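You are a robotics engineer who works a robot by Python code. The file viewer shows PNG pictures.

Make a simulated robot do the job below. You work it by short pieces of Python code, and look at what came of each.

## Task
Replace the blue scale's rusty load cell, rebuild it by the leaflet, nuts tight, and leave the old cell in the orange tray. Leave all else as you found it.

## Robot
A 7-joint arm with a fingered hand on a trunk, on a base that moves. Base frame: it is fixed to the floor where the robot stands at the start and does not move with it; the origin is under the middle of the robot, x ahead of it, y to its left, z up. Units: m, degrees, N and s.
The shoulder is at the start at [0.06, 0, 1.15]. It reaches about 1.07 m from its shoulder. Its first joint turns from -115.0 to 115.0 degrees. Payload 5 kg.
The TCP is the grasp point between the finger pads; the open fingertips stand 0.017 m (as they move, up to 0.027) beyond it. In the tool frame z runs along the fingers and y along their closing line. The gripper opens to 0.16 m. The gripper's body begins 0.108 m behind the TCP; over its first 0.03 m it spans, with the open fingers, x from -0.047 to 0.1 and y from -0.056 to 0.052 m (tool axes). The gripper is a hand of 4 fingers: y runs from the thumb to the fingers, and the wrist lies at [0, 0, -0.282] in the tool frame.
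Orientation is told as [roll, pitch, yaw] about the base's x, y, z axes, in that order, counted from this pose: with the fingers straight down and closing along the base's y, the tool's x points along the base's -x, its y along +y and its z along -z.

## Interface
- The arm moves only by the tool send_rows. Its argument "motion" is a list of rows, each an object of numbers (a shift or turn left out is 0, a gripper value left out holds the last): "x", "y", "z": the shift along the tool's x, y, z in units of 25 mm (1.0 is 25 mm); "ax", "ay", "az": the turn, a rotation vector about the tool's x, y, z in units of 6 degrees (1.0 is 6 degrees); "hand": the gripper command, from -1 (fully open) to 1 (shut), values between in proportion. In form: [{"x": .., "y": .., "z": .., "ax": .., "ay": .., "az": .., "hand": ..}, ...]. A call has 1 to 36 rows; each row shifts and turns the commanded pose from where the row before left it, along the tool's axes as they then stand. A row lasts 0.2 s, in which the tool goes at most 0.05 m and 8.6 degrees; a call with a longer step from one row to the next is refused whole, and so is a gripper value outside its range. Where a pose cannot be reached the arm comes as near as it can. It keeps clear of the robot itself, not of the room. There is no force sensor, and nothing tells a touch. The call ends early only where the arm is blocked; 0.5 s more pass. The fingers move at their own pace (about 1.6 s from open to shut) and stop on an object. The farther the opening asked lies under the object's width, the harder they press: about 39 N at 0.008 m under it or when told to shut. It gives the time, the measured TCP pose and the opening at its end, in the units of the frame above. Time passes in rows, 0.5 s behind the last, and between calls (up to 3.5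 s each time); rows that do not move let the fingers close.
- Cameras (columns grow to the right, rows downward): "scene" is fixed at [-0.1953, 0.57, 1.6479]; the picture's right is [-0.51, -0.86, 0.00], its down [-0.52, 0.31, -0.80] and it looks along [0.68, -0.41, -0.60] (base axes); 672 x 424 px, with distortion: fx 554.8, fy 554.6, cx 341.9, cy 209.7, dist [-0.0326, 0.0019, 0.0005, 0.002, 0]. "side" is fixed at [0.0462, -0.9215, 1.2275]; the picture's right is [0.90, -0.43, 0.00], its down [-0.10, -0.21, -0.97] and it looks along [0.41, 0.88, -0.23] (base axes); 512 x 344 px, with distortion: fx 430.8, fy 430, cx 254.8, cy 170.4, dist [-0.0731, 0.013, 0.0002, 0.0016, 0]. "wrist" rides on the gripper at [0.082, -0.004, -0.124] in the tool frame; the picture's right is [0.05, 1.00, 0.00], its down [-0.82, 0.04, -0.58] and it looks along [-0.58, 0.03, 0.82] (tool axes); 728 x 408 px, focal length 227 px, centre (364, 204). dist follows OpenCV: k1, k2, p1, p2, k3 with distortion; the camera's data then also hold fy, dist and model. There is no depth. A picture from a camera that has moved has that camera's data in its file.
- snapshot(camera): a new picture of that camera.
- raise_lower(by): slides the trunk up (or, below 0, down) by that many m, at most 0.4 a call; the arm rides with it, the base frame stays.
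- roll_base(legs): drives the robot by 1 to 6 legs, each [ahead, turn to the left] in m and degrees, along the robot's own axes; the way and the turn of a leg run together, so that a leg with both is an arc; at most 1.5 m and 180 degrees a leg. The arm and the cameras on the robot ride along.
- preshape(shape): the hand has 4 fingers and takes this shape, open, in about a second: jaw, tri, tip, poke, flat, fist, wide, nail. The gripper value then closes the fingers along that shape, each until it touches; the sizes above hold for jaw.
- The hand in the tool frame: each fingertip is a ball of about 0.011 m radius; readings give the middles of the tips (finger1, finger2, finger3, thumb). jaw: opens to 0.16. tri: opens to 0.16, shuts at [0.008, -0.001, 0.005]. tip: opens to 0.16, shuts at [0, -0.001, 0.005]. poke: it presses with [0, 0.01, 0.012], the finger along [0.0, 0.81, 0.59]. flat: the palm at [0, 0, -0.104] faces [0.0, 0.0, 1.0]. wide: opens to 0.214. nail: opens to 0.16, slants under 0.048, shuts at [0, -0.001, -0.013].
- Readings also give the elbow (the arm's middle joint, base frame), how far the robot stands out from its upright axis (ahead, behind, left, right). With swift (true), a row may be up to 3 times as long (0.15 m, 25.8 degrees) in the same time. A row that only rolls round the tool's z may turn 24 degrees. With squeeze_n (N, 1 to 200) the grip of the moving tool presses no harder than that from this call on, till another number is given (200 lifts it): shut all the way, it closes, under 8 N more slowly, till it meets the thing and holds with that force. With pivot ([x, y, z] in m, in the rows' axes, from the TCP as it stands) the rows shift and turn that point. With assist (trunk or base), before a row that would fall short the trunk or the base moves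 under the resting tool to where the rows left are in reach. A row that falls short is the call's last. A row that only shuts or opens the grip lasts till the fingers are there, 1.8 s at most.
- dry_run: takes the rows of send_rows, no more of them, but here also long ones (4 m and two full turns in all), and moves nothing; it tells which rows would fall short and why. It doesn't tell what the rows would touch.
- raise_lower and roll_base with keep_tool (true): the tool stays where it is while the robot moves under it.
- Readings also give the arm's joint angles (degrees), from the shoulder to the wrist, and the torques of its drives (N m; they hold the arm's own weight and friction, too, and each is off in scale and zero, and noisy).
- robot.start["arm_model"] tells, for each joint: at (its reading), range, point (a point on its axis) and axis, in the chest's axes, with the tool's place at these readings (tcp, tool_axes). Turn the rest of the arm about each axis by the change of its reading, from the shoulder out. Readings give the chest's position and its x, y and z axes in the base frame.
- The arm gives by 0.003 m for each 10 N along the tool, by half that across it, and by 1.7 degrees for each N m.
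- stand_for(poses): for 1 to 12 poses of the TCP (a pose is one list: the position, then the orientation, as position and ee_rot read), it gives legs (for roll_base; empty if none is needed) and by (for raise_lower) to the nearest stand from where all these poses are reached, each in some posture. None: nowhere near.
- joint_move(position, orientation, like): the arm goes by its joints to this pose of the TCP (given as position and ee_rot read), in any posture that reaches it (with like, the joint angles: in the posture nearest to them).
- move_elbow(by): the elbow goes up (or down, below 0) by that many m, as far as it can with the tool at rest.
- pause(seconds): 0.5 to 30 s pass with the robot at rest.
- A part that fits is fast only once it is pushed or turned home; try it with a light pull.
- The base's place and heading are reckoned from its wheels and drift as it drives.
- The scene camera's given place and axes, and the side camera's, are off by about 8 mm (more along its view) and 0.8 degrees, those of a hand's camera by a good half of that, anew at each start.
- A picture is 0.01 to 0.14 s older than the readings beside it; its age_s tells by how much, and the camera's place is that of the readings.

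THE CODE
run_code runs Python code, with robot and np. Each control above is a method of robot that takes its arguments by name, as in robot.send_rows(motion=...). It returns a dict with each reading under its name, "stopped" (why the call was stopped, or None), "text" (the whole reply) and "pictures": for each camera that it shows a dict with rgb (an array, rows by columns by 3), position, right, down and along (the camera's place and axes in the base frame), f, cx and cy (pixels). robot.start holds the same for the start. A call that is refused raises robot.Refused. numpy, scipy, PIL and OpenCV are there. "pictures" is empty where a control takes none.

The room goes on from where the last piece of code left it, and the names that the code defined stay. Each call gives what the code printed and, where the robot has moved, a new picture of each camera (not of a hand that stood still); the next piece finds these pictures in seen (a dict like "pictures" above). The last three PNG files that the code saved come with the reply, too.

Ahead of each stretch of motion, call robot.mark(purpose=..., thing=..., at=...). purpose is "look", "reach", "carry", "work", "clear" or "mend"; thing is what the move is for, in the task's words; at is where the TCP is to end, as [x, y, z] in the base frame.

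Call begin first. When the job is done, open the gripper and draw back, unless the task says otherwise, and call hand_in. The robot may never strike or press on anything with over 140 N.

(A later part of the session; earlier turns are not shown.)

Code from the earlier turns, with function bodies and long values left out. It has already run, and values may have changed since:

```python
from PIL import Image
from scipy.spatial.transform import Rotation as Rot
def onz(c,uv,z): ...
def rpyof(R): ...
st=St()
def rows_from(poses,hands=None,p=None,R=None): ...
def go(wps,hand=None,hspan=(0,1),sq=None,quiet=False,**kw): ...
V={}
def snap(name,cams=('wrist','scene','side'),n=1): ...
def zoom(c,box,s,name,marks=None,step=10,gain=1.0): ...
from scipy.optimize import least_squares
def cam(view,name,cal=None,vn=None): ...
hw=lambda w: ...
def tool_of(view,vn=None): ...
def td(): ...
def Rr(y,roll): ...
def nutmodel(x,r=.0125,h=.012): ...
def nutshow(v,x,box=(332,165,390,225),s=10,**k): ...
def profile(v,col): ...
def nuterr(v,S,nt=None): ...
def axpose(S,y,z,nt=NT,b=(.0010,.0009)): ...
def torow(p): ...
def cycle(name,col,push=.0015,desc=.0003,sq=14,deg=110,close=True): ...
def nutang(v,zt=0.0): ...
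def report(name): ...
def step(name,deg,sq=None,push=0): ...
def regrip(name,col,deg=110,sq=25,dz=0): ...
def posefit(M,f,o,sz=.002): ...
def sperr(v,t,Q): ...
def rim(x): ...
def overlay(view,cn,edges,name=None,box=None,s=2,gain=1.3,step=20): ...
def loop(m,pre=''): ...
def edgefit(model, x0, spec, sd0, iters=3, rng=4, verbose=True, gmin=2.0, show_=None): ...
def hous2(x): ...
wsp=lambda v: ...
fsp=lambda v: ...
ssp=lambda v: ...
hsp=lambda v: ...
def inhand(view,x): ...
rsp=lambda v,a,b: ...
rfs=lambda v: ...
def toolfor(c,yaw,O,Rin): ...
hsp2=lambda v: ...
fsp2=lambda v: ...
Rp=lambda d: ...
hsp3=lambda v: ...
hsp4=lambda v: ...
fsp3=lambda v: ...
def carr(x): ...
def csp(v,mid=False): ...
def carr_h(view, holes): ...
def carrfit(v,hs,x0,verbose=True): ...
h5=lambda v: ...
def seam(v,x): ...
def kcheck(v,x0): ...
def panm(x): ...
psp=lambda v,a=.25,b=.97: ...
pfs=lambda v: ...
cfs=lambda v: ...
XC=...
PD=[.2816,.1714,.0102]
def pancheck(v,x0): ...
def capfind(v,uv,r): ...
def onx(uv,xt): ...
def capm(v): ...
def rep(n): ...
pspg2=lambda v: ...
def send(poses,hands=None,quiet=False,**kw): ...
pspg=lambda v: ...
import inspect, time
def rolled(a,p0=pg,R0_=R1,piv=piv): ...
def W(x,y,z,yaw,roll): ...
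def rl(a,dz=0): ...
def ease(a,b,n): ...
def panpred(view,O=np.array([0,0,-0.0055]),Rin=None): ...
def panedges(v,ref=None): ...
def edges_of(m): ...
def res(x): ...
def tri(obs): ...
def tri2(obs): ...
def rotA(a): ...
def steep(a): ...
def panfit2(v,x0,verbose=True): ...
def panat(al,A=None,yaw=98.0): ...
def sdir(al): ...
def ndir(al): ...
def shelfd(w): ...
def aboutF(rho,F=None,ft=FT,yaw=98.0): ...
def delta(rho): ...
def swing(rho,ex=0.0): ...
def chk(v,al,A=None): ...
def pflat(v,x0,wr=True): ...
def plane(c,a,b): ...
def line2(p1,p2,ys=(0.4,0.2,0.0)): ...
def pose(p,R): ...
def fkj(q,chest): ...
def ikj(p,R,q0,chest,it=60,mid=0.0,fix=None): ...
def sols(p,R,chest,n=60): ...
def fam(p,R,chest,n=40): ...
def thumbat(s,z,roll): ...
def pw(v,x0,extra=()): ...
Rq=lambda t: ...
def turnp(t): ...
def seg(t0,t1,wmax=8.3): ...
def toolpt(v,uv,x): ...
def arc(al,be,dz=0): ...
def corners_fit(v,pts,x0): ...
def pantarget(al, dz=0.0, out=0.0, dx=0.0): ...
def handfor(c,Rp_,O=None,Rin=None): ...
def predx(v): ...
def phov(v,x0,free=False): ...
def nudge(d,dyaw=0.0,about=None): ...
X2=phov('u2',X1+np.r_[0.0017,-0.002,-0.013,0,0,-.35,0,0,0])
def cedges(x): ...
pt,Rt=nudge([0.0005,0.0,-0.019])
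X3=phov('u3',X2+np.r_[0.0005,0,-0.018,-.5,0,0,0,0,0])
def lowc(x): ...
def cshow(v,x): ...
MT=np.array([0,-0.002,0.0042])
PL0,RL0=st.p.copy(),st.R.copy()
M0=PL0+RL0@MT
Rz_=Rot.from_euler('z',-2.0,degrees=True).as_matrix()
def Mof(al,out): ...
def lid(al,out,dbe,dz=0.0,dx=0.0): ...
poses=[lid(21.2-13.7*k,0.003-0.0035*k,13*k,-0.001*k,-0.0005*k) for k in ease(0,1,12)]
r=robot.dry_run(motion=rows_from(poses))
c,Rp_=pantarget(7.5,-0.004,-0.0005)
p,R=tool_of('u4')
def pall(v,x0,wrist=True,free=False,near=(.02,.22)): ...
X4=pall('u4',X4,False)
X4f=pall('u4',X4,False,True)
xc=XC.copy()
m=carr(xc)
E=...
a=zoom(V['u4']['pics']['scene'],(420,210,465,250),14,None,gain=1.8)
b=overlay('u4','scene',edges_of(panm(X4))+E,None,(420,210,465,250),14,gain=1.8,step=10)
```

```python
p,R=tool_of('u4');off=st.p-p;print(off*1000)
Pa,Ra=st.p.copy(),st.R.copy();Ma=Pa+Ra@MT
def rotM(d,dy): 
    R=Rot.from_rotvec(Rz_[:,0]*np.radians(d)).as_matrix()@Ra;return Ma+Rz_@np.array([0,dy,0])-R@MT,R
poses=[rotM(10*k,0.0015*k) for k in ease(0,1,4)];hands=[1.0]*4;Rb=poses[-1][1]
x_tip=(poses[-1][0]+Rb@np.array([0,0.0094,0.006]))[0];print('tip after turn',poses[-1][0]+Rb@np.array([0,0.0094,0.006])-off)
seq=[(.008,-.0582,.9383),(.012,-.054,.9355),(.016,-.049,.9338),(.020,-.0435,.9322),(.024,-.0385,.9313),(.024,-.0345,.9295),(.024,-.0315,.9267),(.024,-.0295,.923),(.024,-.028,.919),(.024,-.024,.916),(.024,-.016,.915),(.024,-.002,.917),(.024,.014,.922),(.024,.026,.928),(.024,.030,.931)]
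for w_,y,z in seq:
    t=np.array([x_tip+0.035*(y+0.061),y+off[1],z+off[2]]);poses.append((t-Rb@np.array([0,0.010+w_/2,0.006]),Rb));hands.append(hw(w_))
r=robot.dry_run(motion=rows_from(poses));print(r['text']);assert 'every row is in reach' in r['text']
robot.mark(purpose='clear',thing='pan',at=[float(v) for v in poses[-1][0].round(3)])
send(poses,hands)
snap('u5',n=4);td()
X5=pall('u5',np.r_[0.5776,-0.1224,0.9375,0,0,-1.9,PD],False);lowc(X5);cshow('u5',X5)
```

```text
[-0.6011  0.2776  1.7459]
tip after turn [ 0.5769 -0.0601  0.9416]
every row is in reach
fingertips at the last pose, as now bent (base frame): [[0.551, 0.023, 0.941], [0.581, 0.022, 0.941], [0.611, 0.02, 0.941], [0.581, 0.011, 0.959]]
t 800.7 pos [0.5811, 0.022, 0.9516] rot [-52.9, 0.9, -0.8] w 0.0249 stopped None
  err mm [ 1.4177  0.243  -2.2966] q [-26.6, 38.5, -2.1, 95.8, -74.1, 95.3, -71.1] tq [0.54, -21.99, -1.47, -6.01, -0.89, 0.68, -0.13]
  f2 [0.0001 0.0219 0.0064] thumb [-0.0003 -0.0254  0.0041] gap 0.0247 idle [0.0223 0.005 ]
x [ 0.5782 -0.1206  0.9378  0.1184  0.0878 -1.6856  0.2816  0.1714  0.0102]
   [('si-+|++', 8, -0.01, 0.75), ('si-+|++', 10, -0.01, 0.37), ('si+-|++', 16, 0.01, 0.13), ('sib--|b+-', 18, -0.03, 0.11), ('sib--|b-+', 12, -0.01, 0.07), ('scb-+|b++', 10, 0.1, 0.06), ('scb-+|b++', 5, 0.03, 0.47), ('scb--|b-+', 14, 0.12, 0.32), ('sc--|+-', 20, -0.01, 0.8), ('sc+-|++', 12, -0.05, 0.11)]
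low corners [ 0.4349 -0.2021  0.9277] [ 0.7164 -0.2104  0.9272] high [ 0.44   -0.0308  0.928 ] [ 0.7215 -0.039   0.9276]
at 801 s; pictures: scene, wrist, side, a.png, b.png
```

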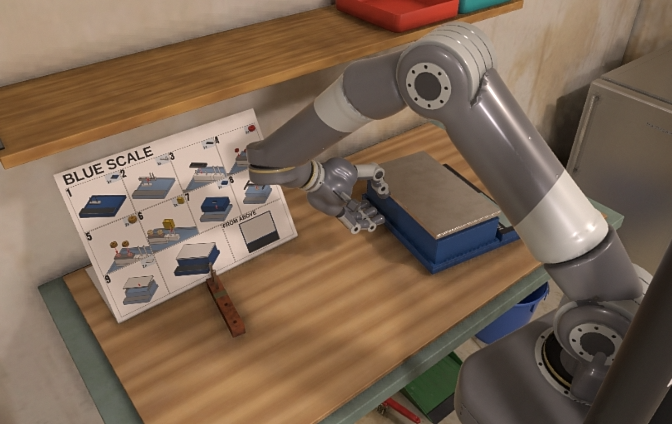

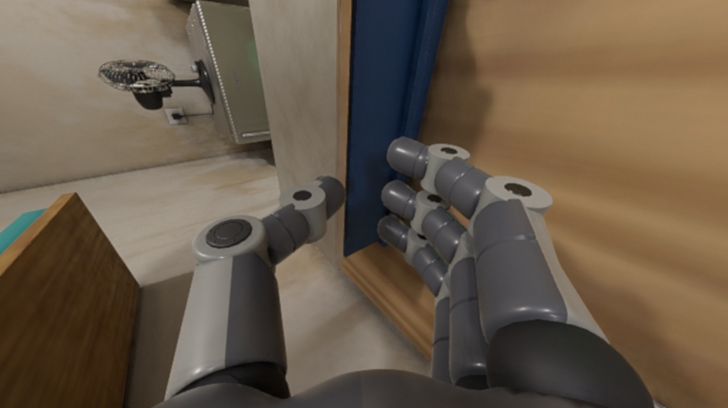

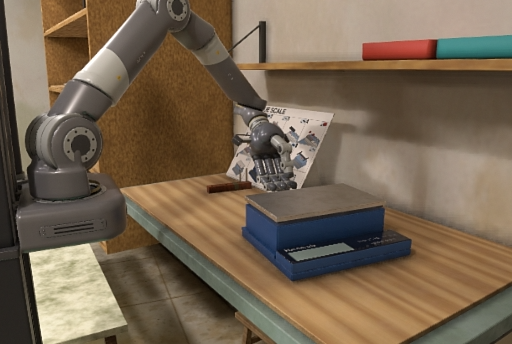

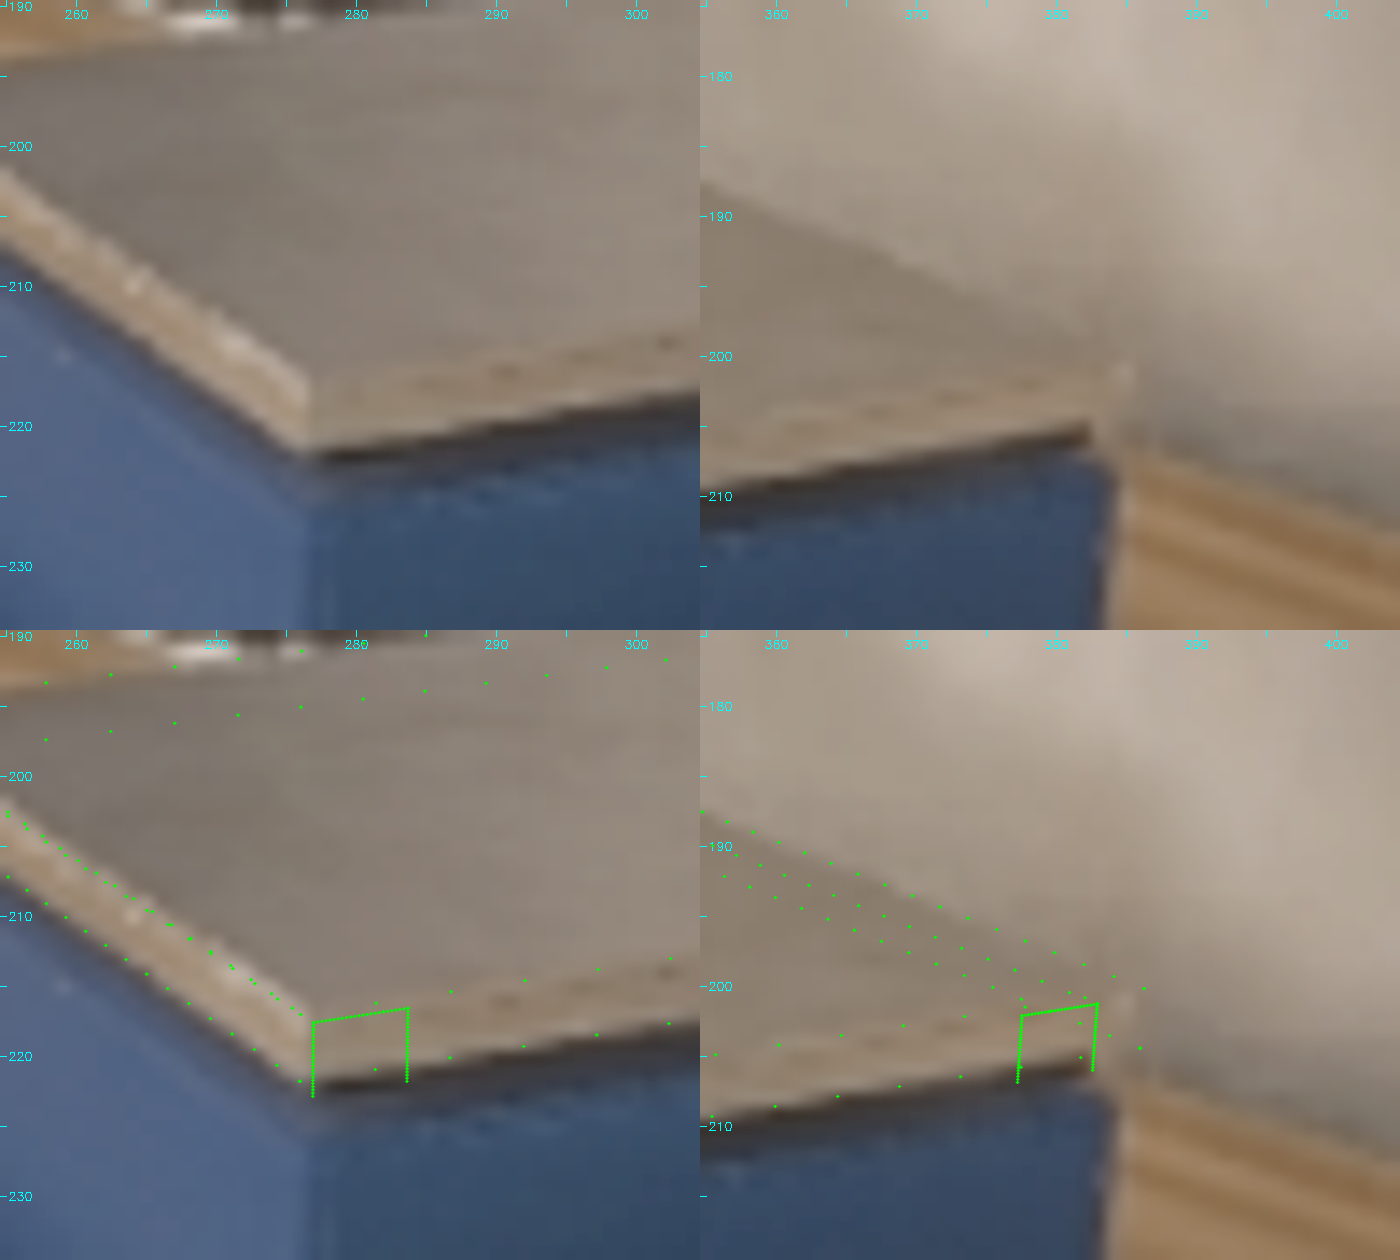

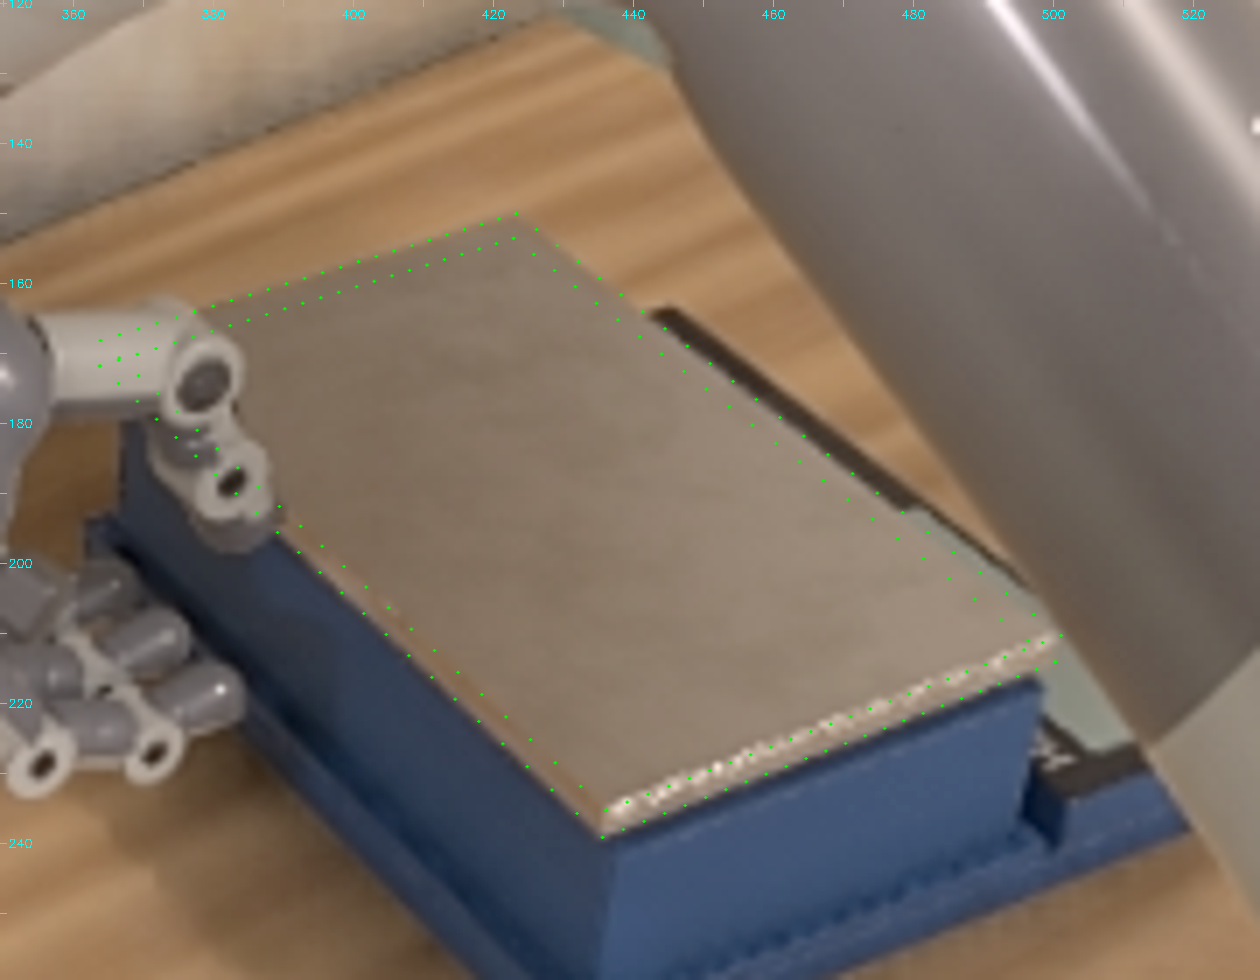

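```python
ims=[zoom(V[v]['pics']['side'],(235,175,420,285),6,None,gain=1.4) for v in ['s0','u5']]
Image.fromarray(np.vstack(ims)).save('a.png')
ims=[zoom(V[v]['pics']['scene'],(350,140,535,280),4.5,None,gain=1.3) for v in ['s0','u5']]
Image.fromarray(np.hstack(ims)).save('b.png')
xs0=pall('s0',np.r_[0.579,-0.125,0.9378,0,0,-3.6,PD],False);lowc(xs0)
```

```text
x [ 0.5781 -0.1267  0.9378  0.1888  0.1019 -3.8883  0.2816  0.1714  0.0102]
   [('si-+|++', 8, 0.03, 0.58), ('si-+|++', 10, -0.02, 0.26), ('si+-|++', 16, 0.05, 0.15), ('sib--|b+-', 18, -0.02, 0.1), ('sib--|b-+', 12, -0.04, 0.08), ('scb-+|b++', 10, 0.07, 0.1), ('scb-+|b++', 5, -0.06, 0.06), ('scb--|b-+', 14, 0.12, 0.45), ('sc--|+-', 20, 0.04, 0.63), ('sc+-|++', 12, -0.05, 0.3)]
low corners [ 0.4318 -0.2026  0.9276] [ 0.7127 -0.2217  0.9271] high [ 0.4434 -0.0316  0.9282] [ 0.7243 -0.0507  0.9277]
at 801 s; pictures: a.png, b.png
```

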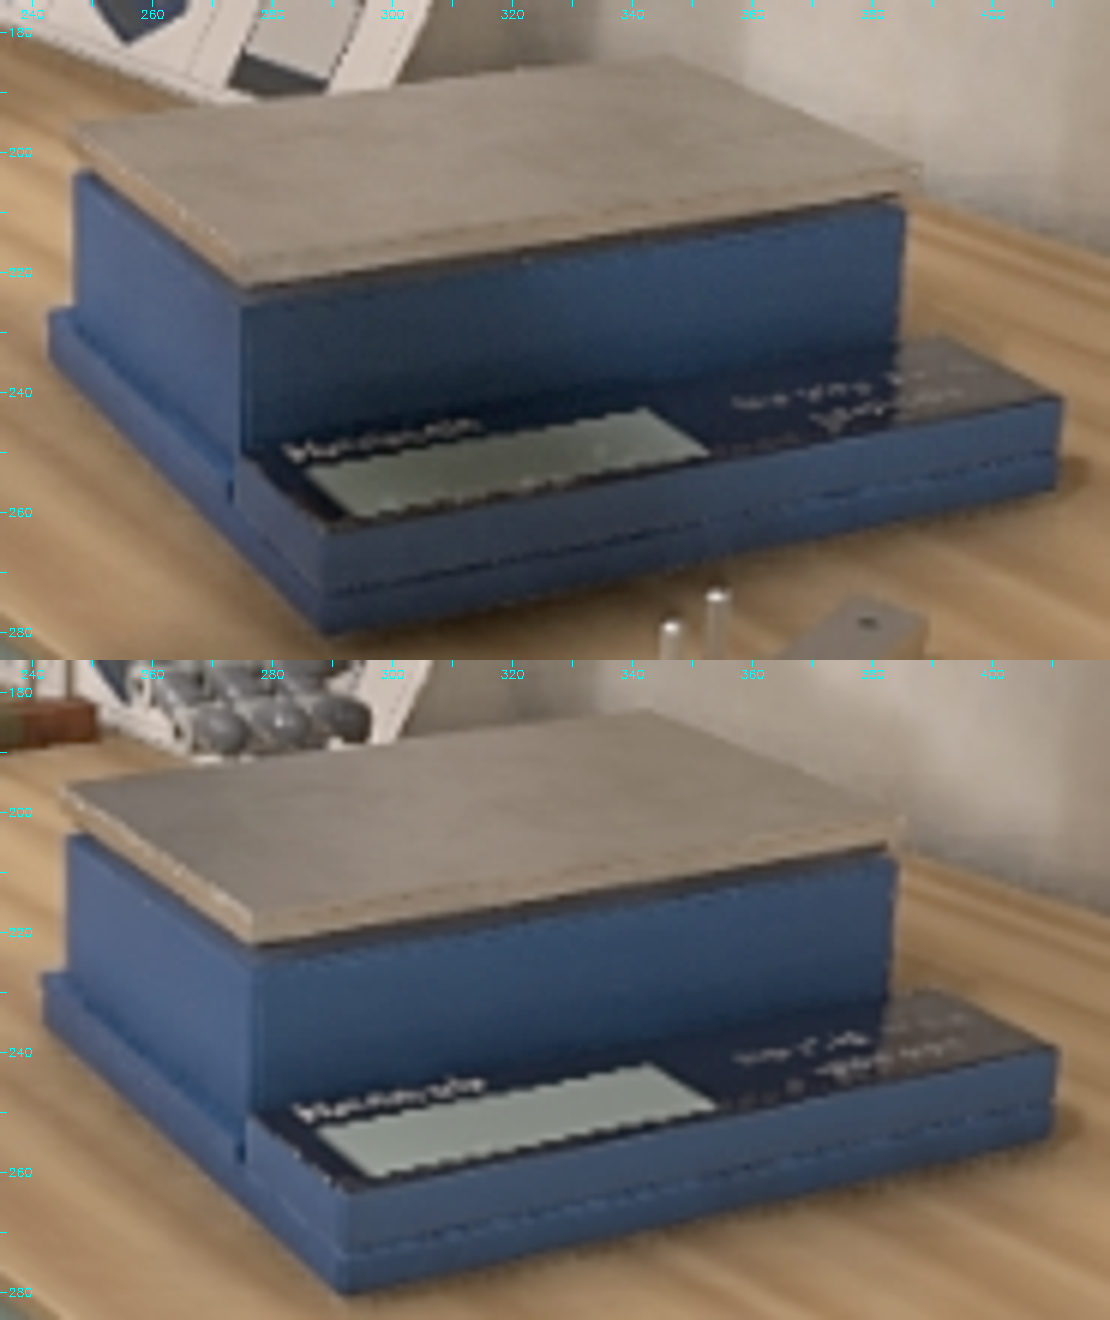

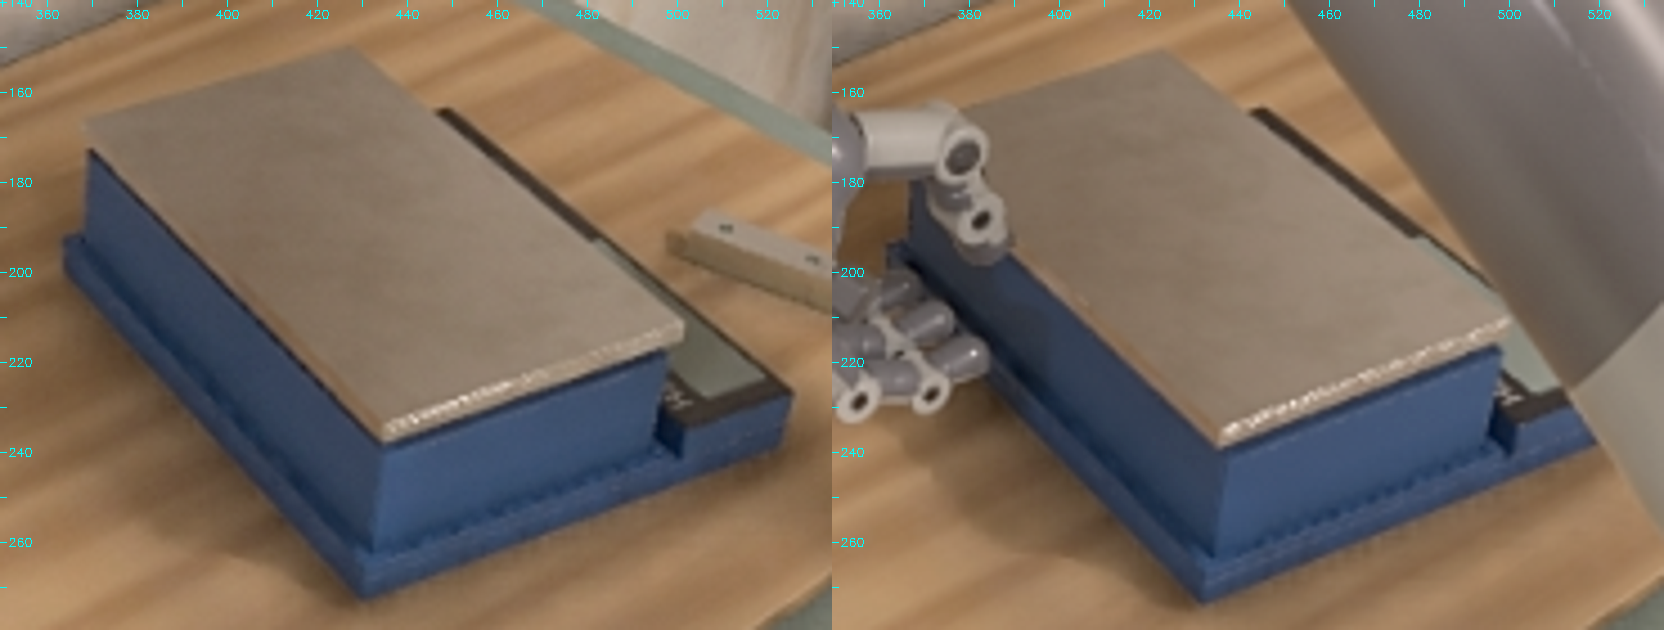

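```python
zoom(V['t1']['pics']['wrist'],(270,45,380,155),10,'a.png',gain=1.3,step=10)
zoom(V['t1']['pics']['wrist'],(200,30,470,400),3.5,'b.png',gain=1.6,step=20)
ims=[zoom(V[v]['pics']['scene'],(170,300,350,424),5,None,gain=1.2) for v in ['s0']]
Image.fromarray(np.vstack(ims)).save('c.png')
c1=cam('t1','wrist');print(c1['position'])
print('estop',tri2([('t0','wrist',(407,184)),('n0','wrist',(590.5,22)),('t1','wrist',(235,142))]).round(3))
```

```text
[0.1251 0.548  1.0412]
estop [-0.185  0.167  0.266]
at 801 s; pictures: a.png, b.png, c.png
```

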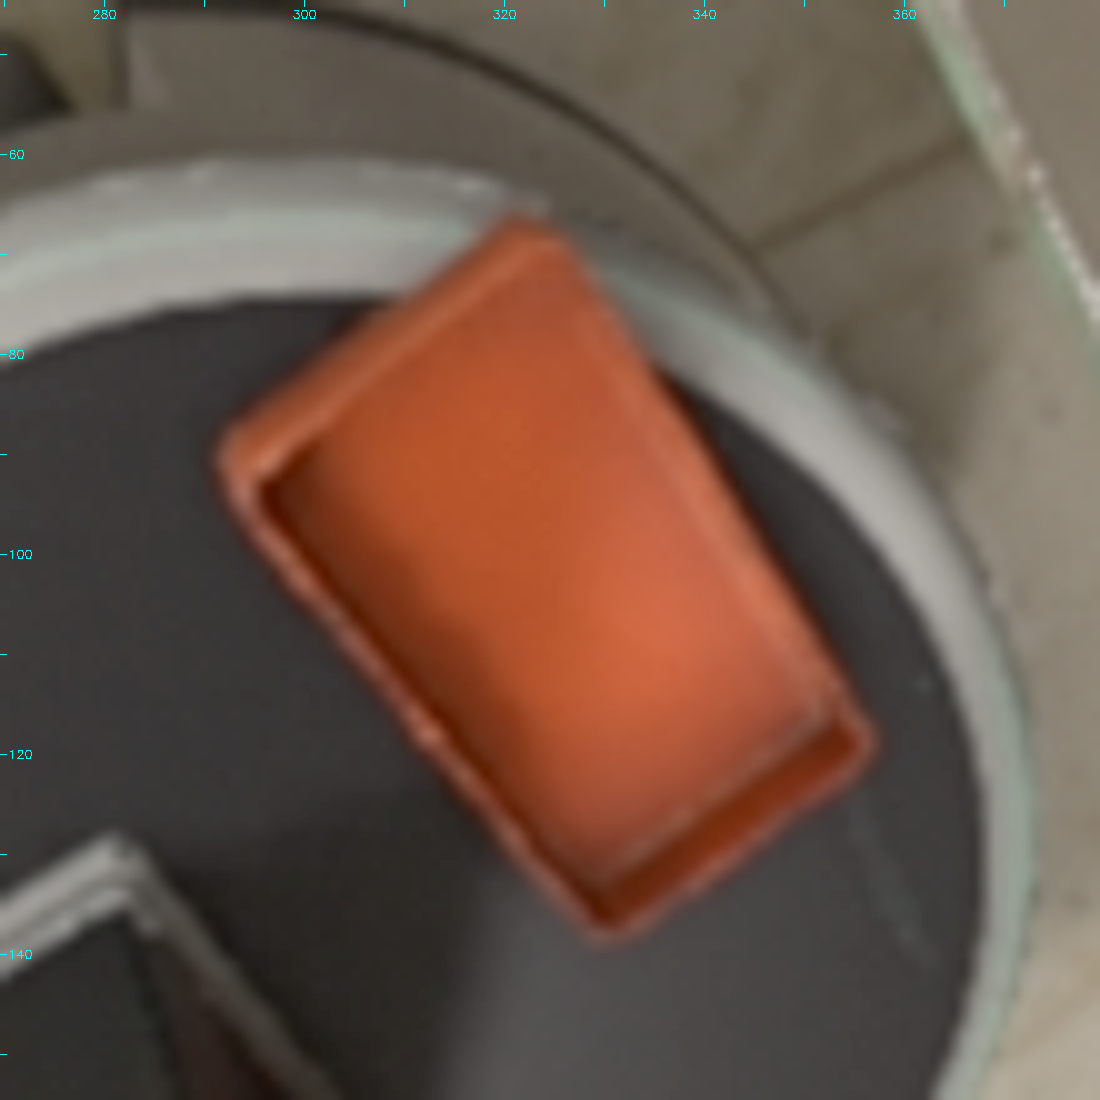

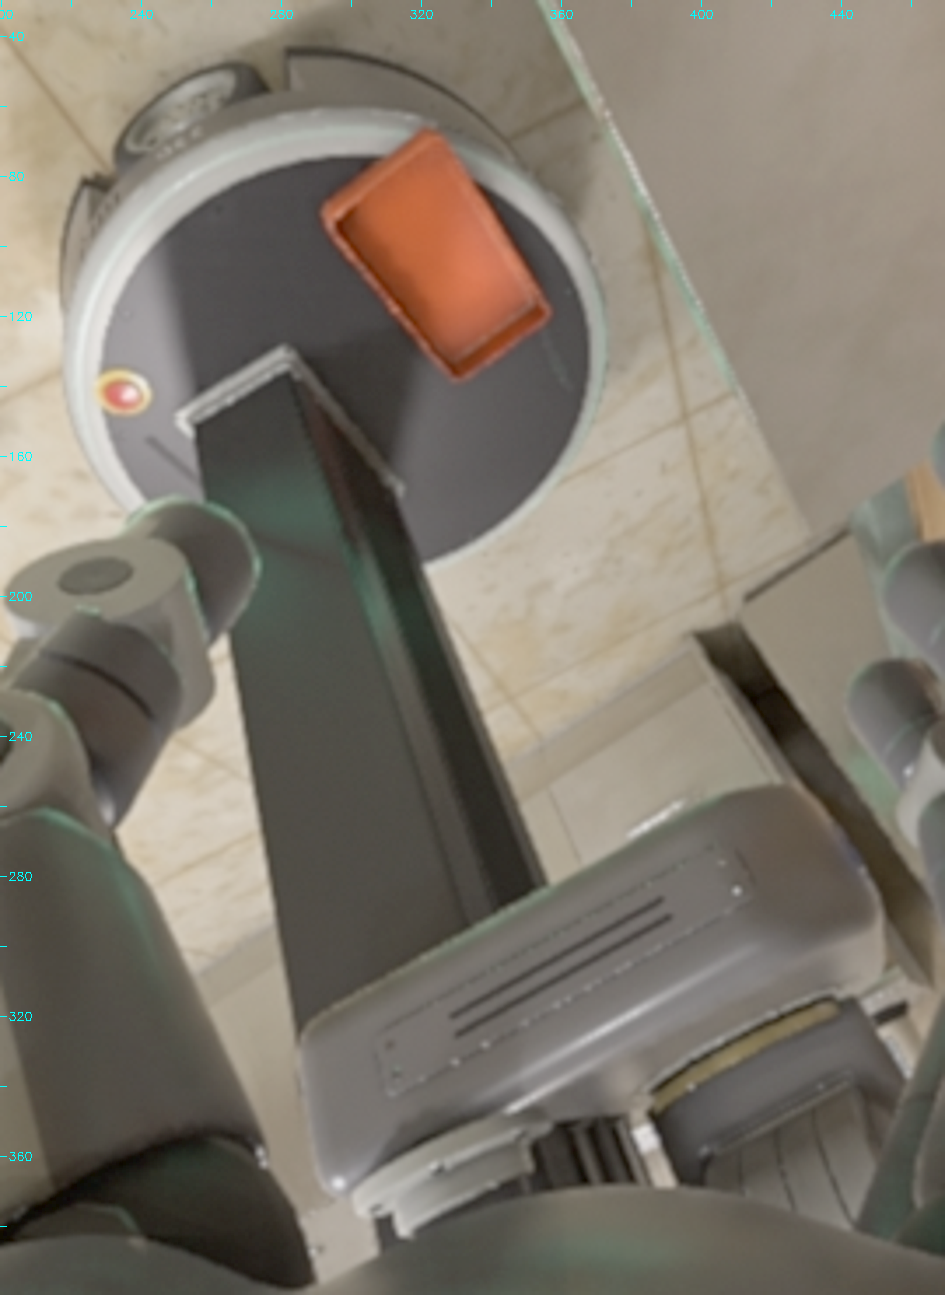

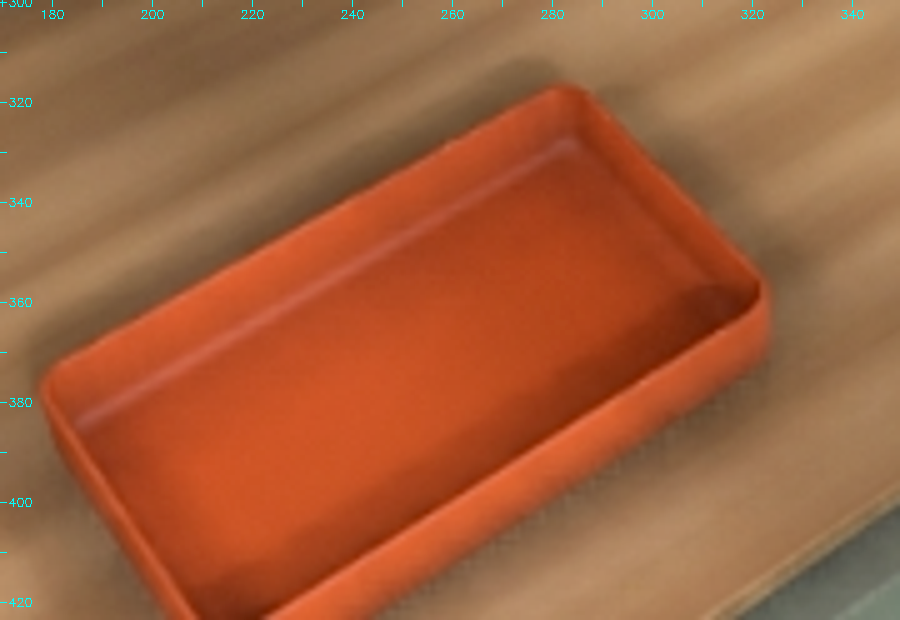

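```python
def traym(x): # centre of rim, rpy, L, W, H
    return panm(x)
TD=np.array([0.218,0.129,0.034])
for z in (0.25,0.28,0.31):
    P=[onz(c1,uv,z) for uv in [(292.5,94.5),(325.3,69.5),(358.3,118.8),(329.7,140)]];print(z,np.round(P,3).tolist(),[round(np.linalg.norm(P[i]-P[(i+1)%4]),3) for i in range(4)])
# deck circle (dark disc)
pts=[(270,80),(300,74),(348,90),(360,105),(368,125),(365.5,145),(228,128),(245,94),(345,178.5)]
def rc(x): 
    P=np.array([onz(c1,uv,x[0]) for uv in pts]);return np.hypot(P[:,0]-0.002,P[:,1])-x[1]
s=least_squares(rc,[0.25,0.27]);print('deck z, r',s.x,s.fun.round(3))
sp=[('t1','wrist','-+','++',.15,.85,14),('t1','wrist','--','+-',.15,.85,14),('t1','wrist','--','-+',.2,.8,10),('t1','wrist','b+-','b++',.2,.8,10)]
XT=edgefit(traym,np.r_[0.145,0.10,0.285,0,0,92,TD],sp,[.02,.02,.03,.01,.01,5,1e-5,1e-5,1e-5],iters=6,rng=4,gmin=1.)
overlay('t1','wrist',edges_of(traym(XT)),'a.png',(270,45,380,155),8)
overlay('t0','wrist',edges_of(traym(XT)),'b.png',(400,80,520,160),8);
```

```text
0.25 [[0.069, 0.196, 0.25], [0.203, 0.21, 0.25], [0.238, -0.014, 0.25], [0.094, -0.031, 0.25]] [np.float64(0.134), np.float64(0.226), np.float64(0.144), np.float64(0.229)]
0.28 [[0.071, 0.21, 0.28], [0.2, 0.222, 0.28], [0.233, 0.007, 0.28], [0.096, -0.009, 0.28]] [np.float64(0.129), np.float64(0.218), np.float64(0.139), np.float64(0.22)]
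0.31 [[0.073, 0.223, 0.31], [0.197, 0.235, 0.31], [0.229, 0.029, 0.31], [0.097, 0.013, 0.31]] [np.float64(0.124), np.float64(0.209), np.float64(0.133), np.float64(0.211)]
deck z, r [0.2525 0.2698] [-0.    -0.002 -0.003 -0.005 -0.    -0.005  0.004  0.006  0.005]
x [ 0.1504  0.12    0.3019 -0.     -0.0004 96.9409  0.218   0.129   0.034 ]
   [('wr-+|++', 14, 0.89, 1.05), ('wr--|+-', 14, -0.1, 0.13), ('wr--|-+', 10, -0.07, 0.6), ('wrb+-|b++', 10, 0.15, 0.66)]
at 801 s; pictures: a.png, b.png
```

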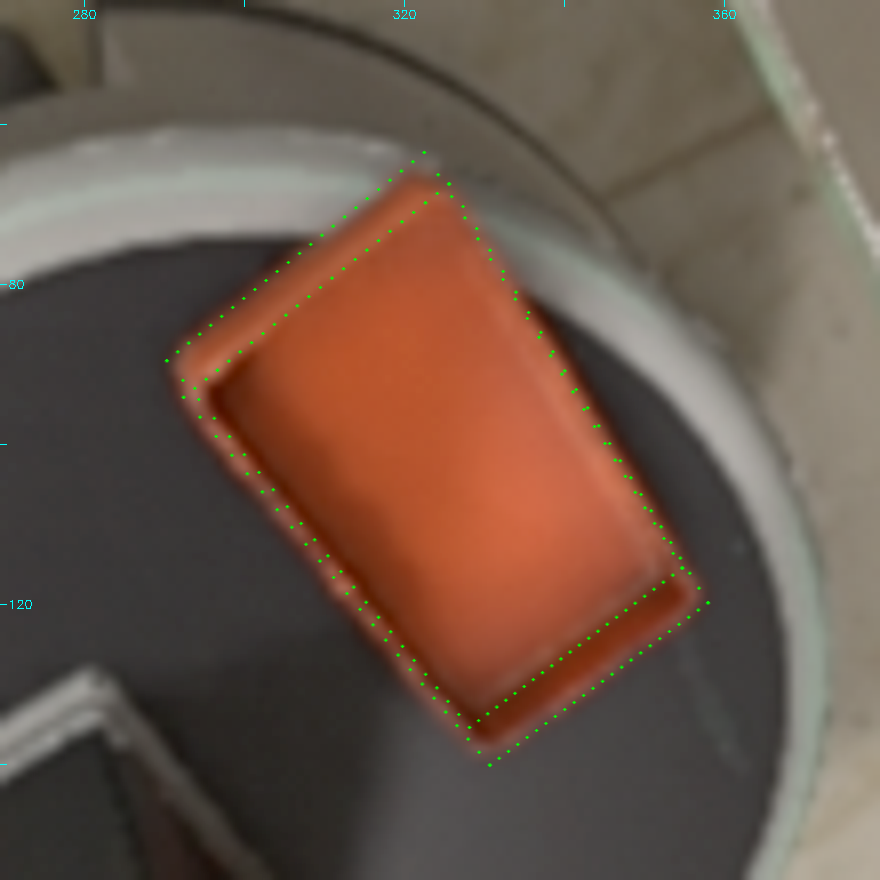

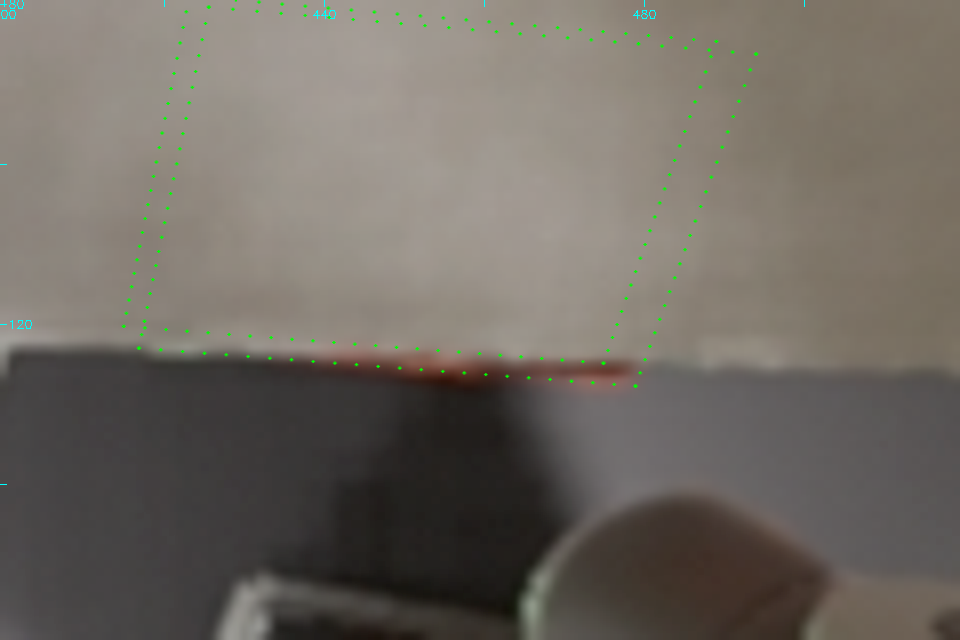

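```python
def orange(img): 
    a=img.astype('f');return (a[...,0]>1.7*a[...,1])&(a[...,0]>2.6*a[...,2])&(a[...,0]>90)
rows=[]
for k,v in V.items():
    if 'pics' not in v: continue
    s=[int(orange(v['pics'][c]['rgb']).sum()) if c in v['pics'] else -1 for c in ('wrist','scene','side')]
    if s[0]>600 or s[1]>5500: rows.append((k,s))
print(rows)
```

```text
[('a1', [71, 12172, 2209]), ('a2', [42, 12219, 2218]), ('s0', [2666, 12246, 2213]), ('a3', [1, 12251, 2217]), ('pan_grip', [0, 12241, 2220]), ('pan_up', [22, 11920, 2199]), ('pan_grip2', [0, 12252, 2201]), ('pan_up2', [0, 12254, 2205]), ('pan_rel', [0, 12242, 2209]), ('pan_grip3', [0, 12255, 2199]), ('pan_up3', [0, 12259, 2202]), ('pan_grip4', [0, 12255, 2203]), ('pan_up4', [26, 12252, 2188]), ('pan_l', [53, 12197, 2208]), ('pan_grip5', [2, 12223, 2213]), ('pan_up5', [0, 12237, 2212]), ('pan_up6', [0, 12226, 2208]), ('h0', [1011, 1633, 1149]), ('i0', [1029, 1826, 1187]), ('sp_up', [1074, 1835, 1181]), ('sp_p', [1019, 2653, 1193]), ('sp_p2', [1151, 2649, 1180]), ('nA_p1', [3533, 2655, 1202]), ('nA_p2', [3416, 2655, 1201]), ('w6', [783, 2681, 1206]), ('w7', [1193, 2664, 1291]), ('n0', [610, 2691, 1122]), ('n3', [726, 2699, 1291]), ('n4', [792, 2702, 1294]), ('q0', [839, 3098, 1234]), ('q1', [807, 3080, 1208]), ('t1', [2184, 3157, 1113]), ('tB14', [843, 3031, 1178]), ('tB18', [823, 3035, 1176]), ('tB27', [946, 3046, 1178]), ('u1', [2967, 2955, 1095]), ('u2', [2537, 2954, 1096]), ('u3', [1683, 2929, 1091]), ('uA21', [996, 3048, 1158]), ('uA22', [714, 3057, 1161]), ('v0', [2515, 3059, 1181]), ('v1', [2646, -1, -1]), ('v2', [2342, 3067, 1179]), ('k0', [3508, 3063, 1180]), ('k1', [2317, 3069, 1184]), ('k2', [2358, -1, -1]), ('k3', [2933, 3056, 1181]), ('hs1', [4291, 3054, 1181]), ('hs2', [2472, 3076, 1187]), ('hs3', [2343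, 3069, 1187]), ('hs4', [3031, 3064, 1181]), ('kk3', [776, 2882, 1159]), ('pp0', [692, 2586, 1168]), ('tmp2', [3119, -1, -1]), ('sq21', [628, -1, -1]), ('pp9', [1165, -1, -1]), ('sqbw1', [1054, -1, -1]), ('pq4', [620, -1, -1]), ('sqc1', [1687, -1, -1]), ('sqc2', [1123, -1, -1]), ('pq5', [773, 2690, 1118]), ('sqd1', [2295, -1, -1]), ('sqe1', [1180, -1, -1]), ('sqe2', [2145, -1, -1]), ('sqe3', [3119, -1, -1]), ('e4b', [45, 6511, 1952]), ('s1', [846, 2666, 1097])]
at 801 s; pictures: none, as the robot has not moved
```

```python
early=['a1','a2','s0','a3','pan_grip','pan_grip2','pan_up2','pan_rel','pan_grip3','pan_up3','pan_grip4','pan_up4','pan_grip5','pan_up5','pan_up6']
AV=np.mean([V[k]['pics']['scene']['rgb'].astype('f') for k in early],0)
from scipy.ndimage import gaussian_filter
sub=AV[305:424,170:335];g=np.log(sub[...,0]+sub[...,1]+1);hp=g-gaussian_filter(g,3)
im=np.clip(128+hp*4000,0,255).astype('u1')
Image.fromarray(np.hstack([np.array(Image.fromarray(sub.astype('u1')).resize((165*4,119*4),Image.BICUBIC)),np.array(Image.fromarray(im).resize((165*4,119*4),Image.BICUBIC).convert('RGB'))])).save('a.png')
Image.fromarray(np.vstack([V['s0']['pics']['wrist']['rgb'],V['nA_p1']['pics']['wrist']['rgb']])).save('b.png')
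```

```text
at 801 s; pictures: a.png, b.png
```

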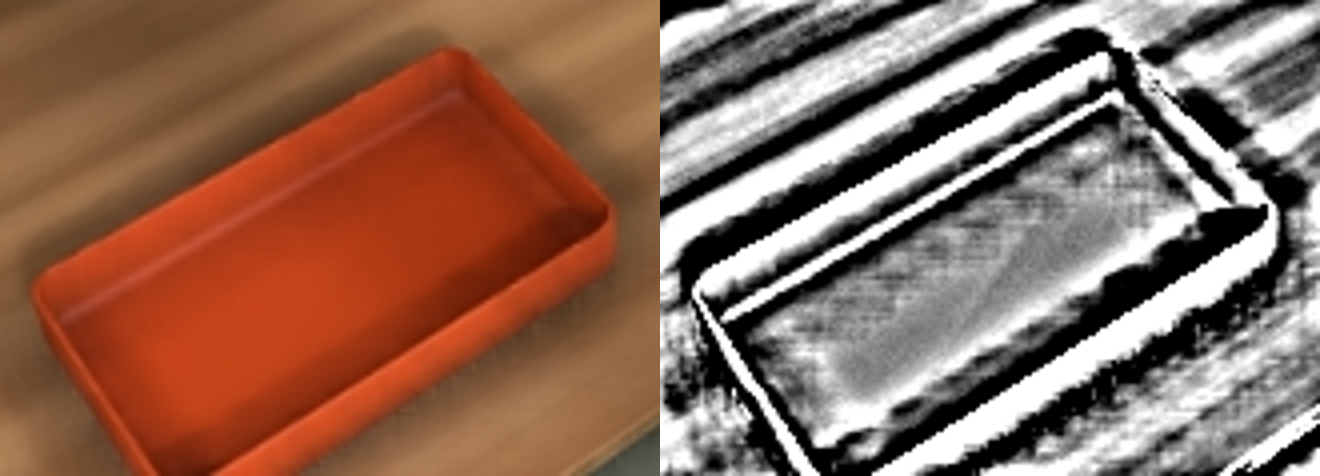

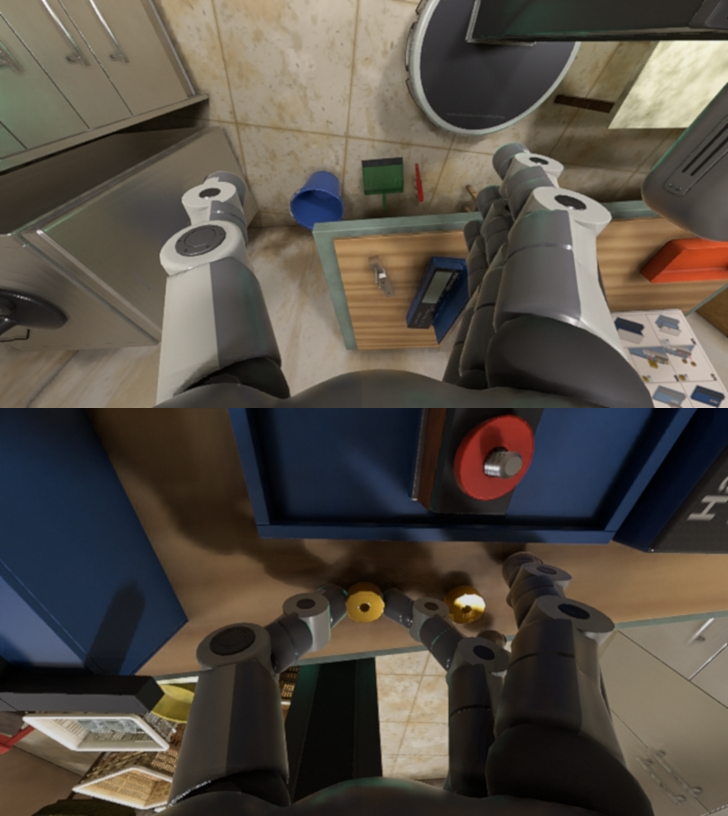

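```python
YT=97.0;lt=np.array([np.cos(np.radians(YT)),np.sin(np.radians(YT)),0])
EW=np.array([0.150,0.112,0.280])+lt*0.108;print(EW)
def tiltR(yaw,tilt):  # hand leaning so that the wrist is toward +lt
    ax=np.cross([0,0,1.],lt);return Rot.from_rotvec(ax*np.radians(tilt)).as_matrix()@Rr(yaw,0)
for yaw in (7,187):
    for tilt in (0,15,30):
        R=tiltR(yaw,tilt)
        r=robot.stand_for(poses=[pose(EW,R),pose(EW+np.array([0,0,0.06]),R)])
        print(yaw,tilt,'wrist',(EW-R[:,2]*.282).round(3),r['text'].replace('\n',' '))
```

```text
[0.1368 0.2192 0.28  ]
7 0 wrist [0.137 0.219 0.562] legs: [[-0.15, 0.0]] by: 0.0
7 15 wrist [0.128 0.292 0.552] legs: [[0.0, -90.0], [0.075, 0.0], [0.0, 90.0]] by: -0.1
7 30 wrist [0.12  0.359 0.524] legs: [[0.0, -90.0], [0.075, 0.0], [0.0, 90.0]] by: -0.2
187 0 wrist [0.137 0.219 0.562] legs: [[-0.15, 0.0]] by: 0.0
187 15 wrist [0.128 0.292 0.552] legs: [[-0.075, 0.0]] by: -0.1
187 30 wrist [0.12  0.359 0.524] legs: [[0.0, -90.0], [0.075, 0.0], [0.0, 90.0]] by: -0.2
at 801 s; pictures: scene, wrist, side
```

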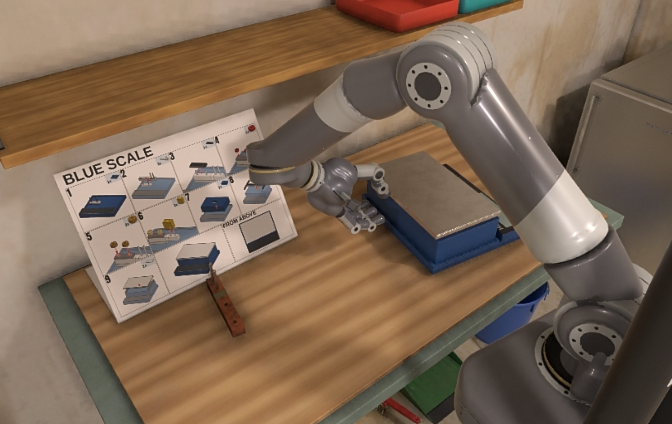

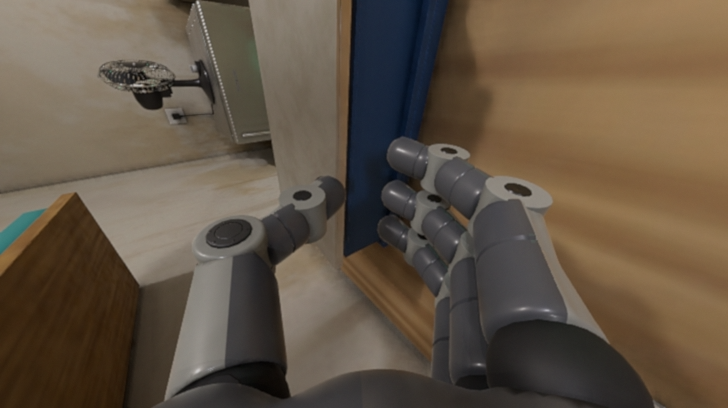

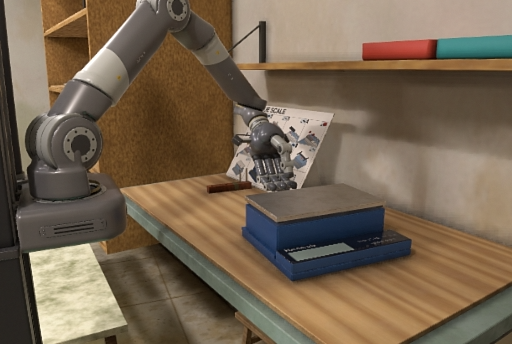

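```python
def probe(p,R):
    r=robot.dry_run(motion=rows_from([(np.array([0.3,0.35,1.0]),st.R),(np.array(p),R)]));return r['text'].split('\n')[0]
for yaw,tilt in [(7,15),(7,30),(187,30),(7,45)]:
    for z in (0.28,0.30,0.33,0.38):
        print(yaw,tilt,z,probe([EW[0],EW[1],z],tiltR(yaw,tilt)))
```

```text
7 15 0.28 would fall short: row 2 (row 2: the arm would meet the robot's body; short by 0.043 m and 2.0 degrees; no clear posture reaches the last pose from here; it does with the base -0.2 m ahead and 0.0 to the left and the trunk moved by -0.15; with assist the robot looks for a place from which the rows are in reach)
7 15 0.3 would fall short: row 2 (row 2: the arm would meet the robot's body; short by 0.02 m and 1.0 degrees; the last pose is in reach with the trunk moved by -0.05 m; with assist the robot looks for a place from which the rows are in reach)
7 15 0.33 every row is in reach
7 15 0.38 every row is in reach
7 30 0.28 would fall short: row 2 (row 2: the arm would meet the robot's body; short by 0.087 m and 3.0 degrees; no clear posture reaches the last pose from here; it does with the base -0.2 m ahead and 0.0 to the left and the trunk moved by -0.15; with assist the robot looks for a place from which the rows are in reach)
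7 30 0.3 would fall short: row 2 (row 2: the arm would meet the robot's body; short by 0.061 m and 2.0 degrees; the last pose is in reach with the trunk moved by -0.05 m; with assist the robot looks for a place from which the rows are in reach)
7 30 0.33 would fall short: row 2 (row 2: the arm would meet the robot's body; short by 0.012 m and 0.0 degrees; the last pose is in reach with the trunk moved by -0.05 m; with assist the robot looks for a place from which the rows are in reach)
7 30 0.38 every row is in reach
187 30 0.28 would fall short: row 2 (row 2: the arm would meet the robot's body; short by 0.067 m and 15.0 degrees; no clear posture reaches the last pose from here; it does with the base -0.1 m ahead and 0.0 to the left and the trunk moved by -0.15; with assist the robot looks for a place from which the rows are in reach)
187 30 0.3 would fall short: row 2 (row 2: the arm would meet the robot's body; short by 0.046 m and 11.0 degrees; the last pose is in reach with the trunk moved by -0.05 m; with assist the robot looks for a place from which the rows are in reach)
187 30 0.33 would fall short: row 2 (row 2: the arm would meet the robot's body; short by 0.016 m and 4.0 degrees; the last pose is in reach with the trunk moved by -0.05 m; with assist the robot looks for a place from which the rows are in reach)
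187 30 0.38 every row is in reach
7 45 0.28 would fall short: row 2 (row 2: the arm would meet the robot's body; short by 0.138 m and 2.0 degrees; no clear posture reaches the last pose from here; it does with the base -0.2 m ahead and 0.0 to the left and the trunk moved by -0.15; with assist the robot looks for a place from which the rows are in reach)
7 45 0.3 would fall short: row 2 (row 2: the arm would meet the robot's body; short by 0.119 m and 1.0 degrees; no clear posture reaches the last pose from here; it does with the base -0.1 m ahead and 0.0 to the left and the trunk moved by -0.15; with assist the robot looks for a place from which the rows are in reach)
7 45 0.33 would fall short: row 2 (row 2: the arm would meet the robot's body; short by 0.065 m and 1.0 degrees; the last pose is in reach with the trunk moved by -0.1 m; with assist the robot looks for a place from which the rows are in reach)
7 45 0.38 would fall short: row 2 (row 2: the arm would meet the robot's body; short by 0.009 m and 0.0 degrees; the last pose is in reach with the trunk moved by -0.05 m; with assist the robot looks for a place from which the rows are in reach)
at 801 s; pictures: scene, wrist, side
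```

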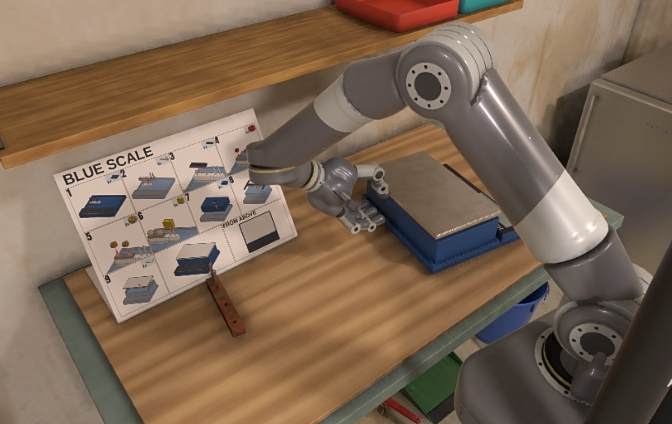

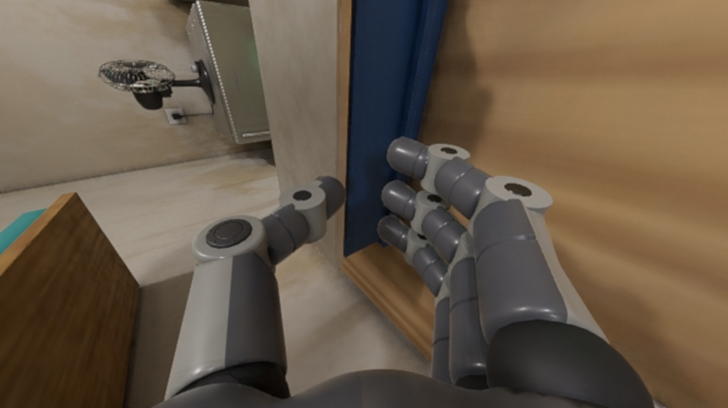

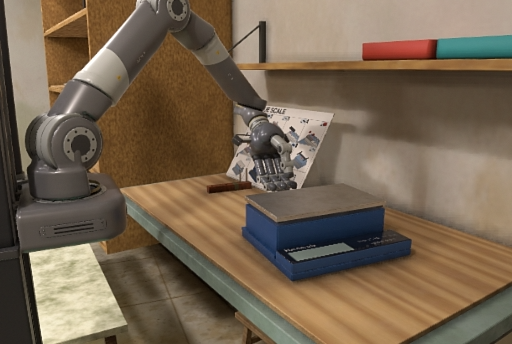

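```python
def okp(p,R):
    t=probe(p,R);return ('every row' in t) or ('in reach with the trunk' in t) or ('another posture of the arm reaches' in t)
def zlim(xy,R,lo=0.26,hi=0.32):
    if not okp([xy[0],xy[1],hi],R): return None
    for _ in range(5):
        m=(lo+hi)/2
        if okp([xy[0],xy[1],m],R): hi=m
        else: lo=m
    return round(hi,4)
t0=time.time()
for yaw,tilt in [(7,0),(7,10),(7,20),(7,35),(187,10),(187,25)]:
    print(yaw,tilt,zlim(EW,tiltR(yaw,tilt)),time.time()-t0)
```

```text
7 0 0.2863 6.160009384155273
7 10 0.29 11.8278489112854
7 20 0.2938 17.531200170516968
7 35 0.2975 23.021329164505005
187 10 0.2919 28.795223474502563
187 25 0.2975 34.4172625541687
at 801 s; pictures: scene, wrist, side
```

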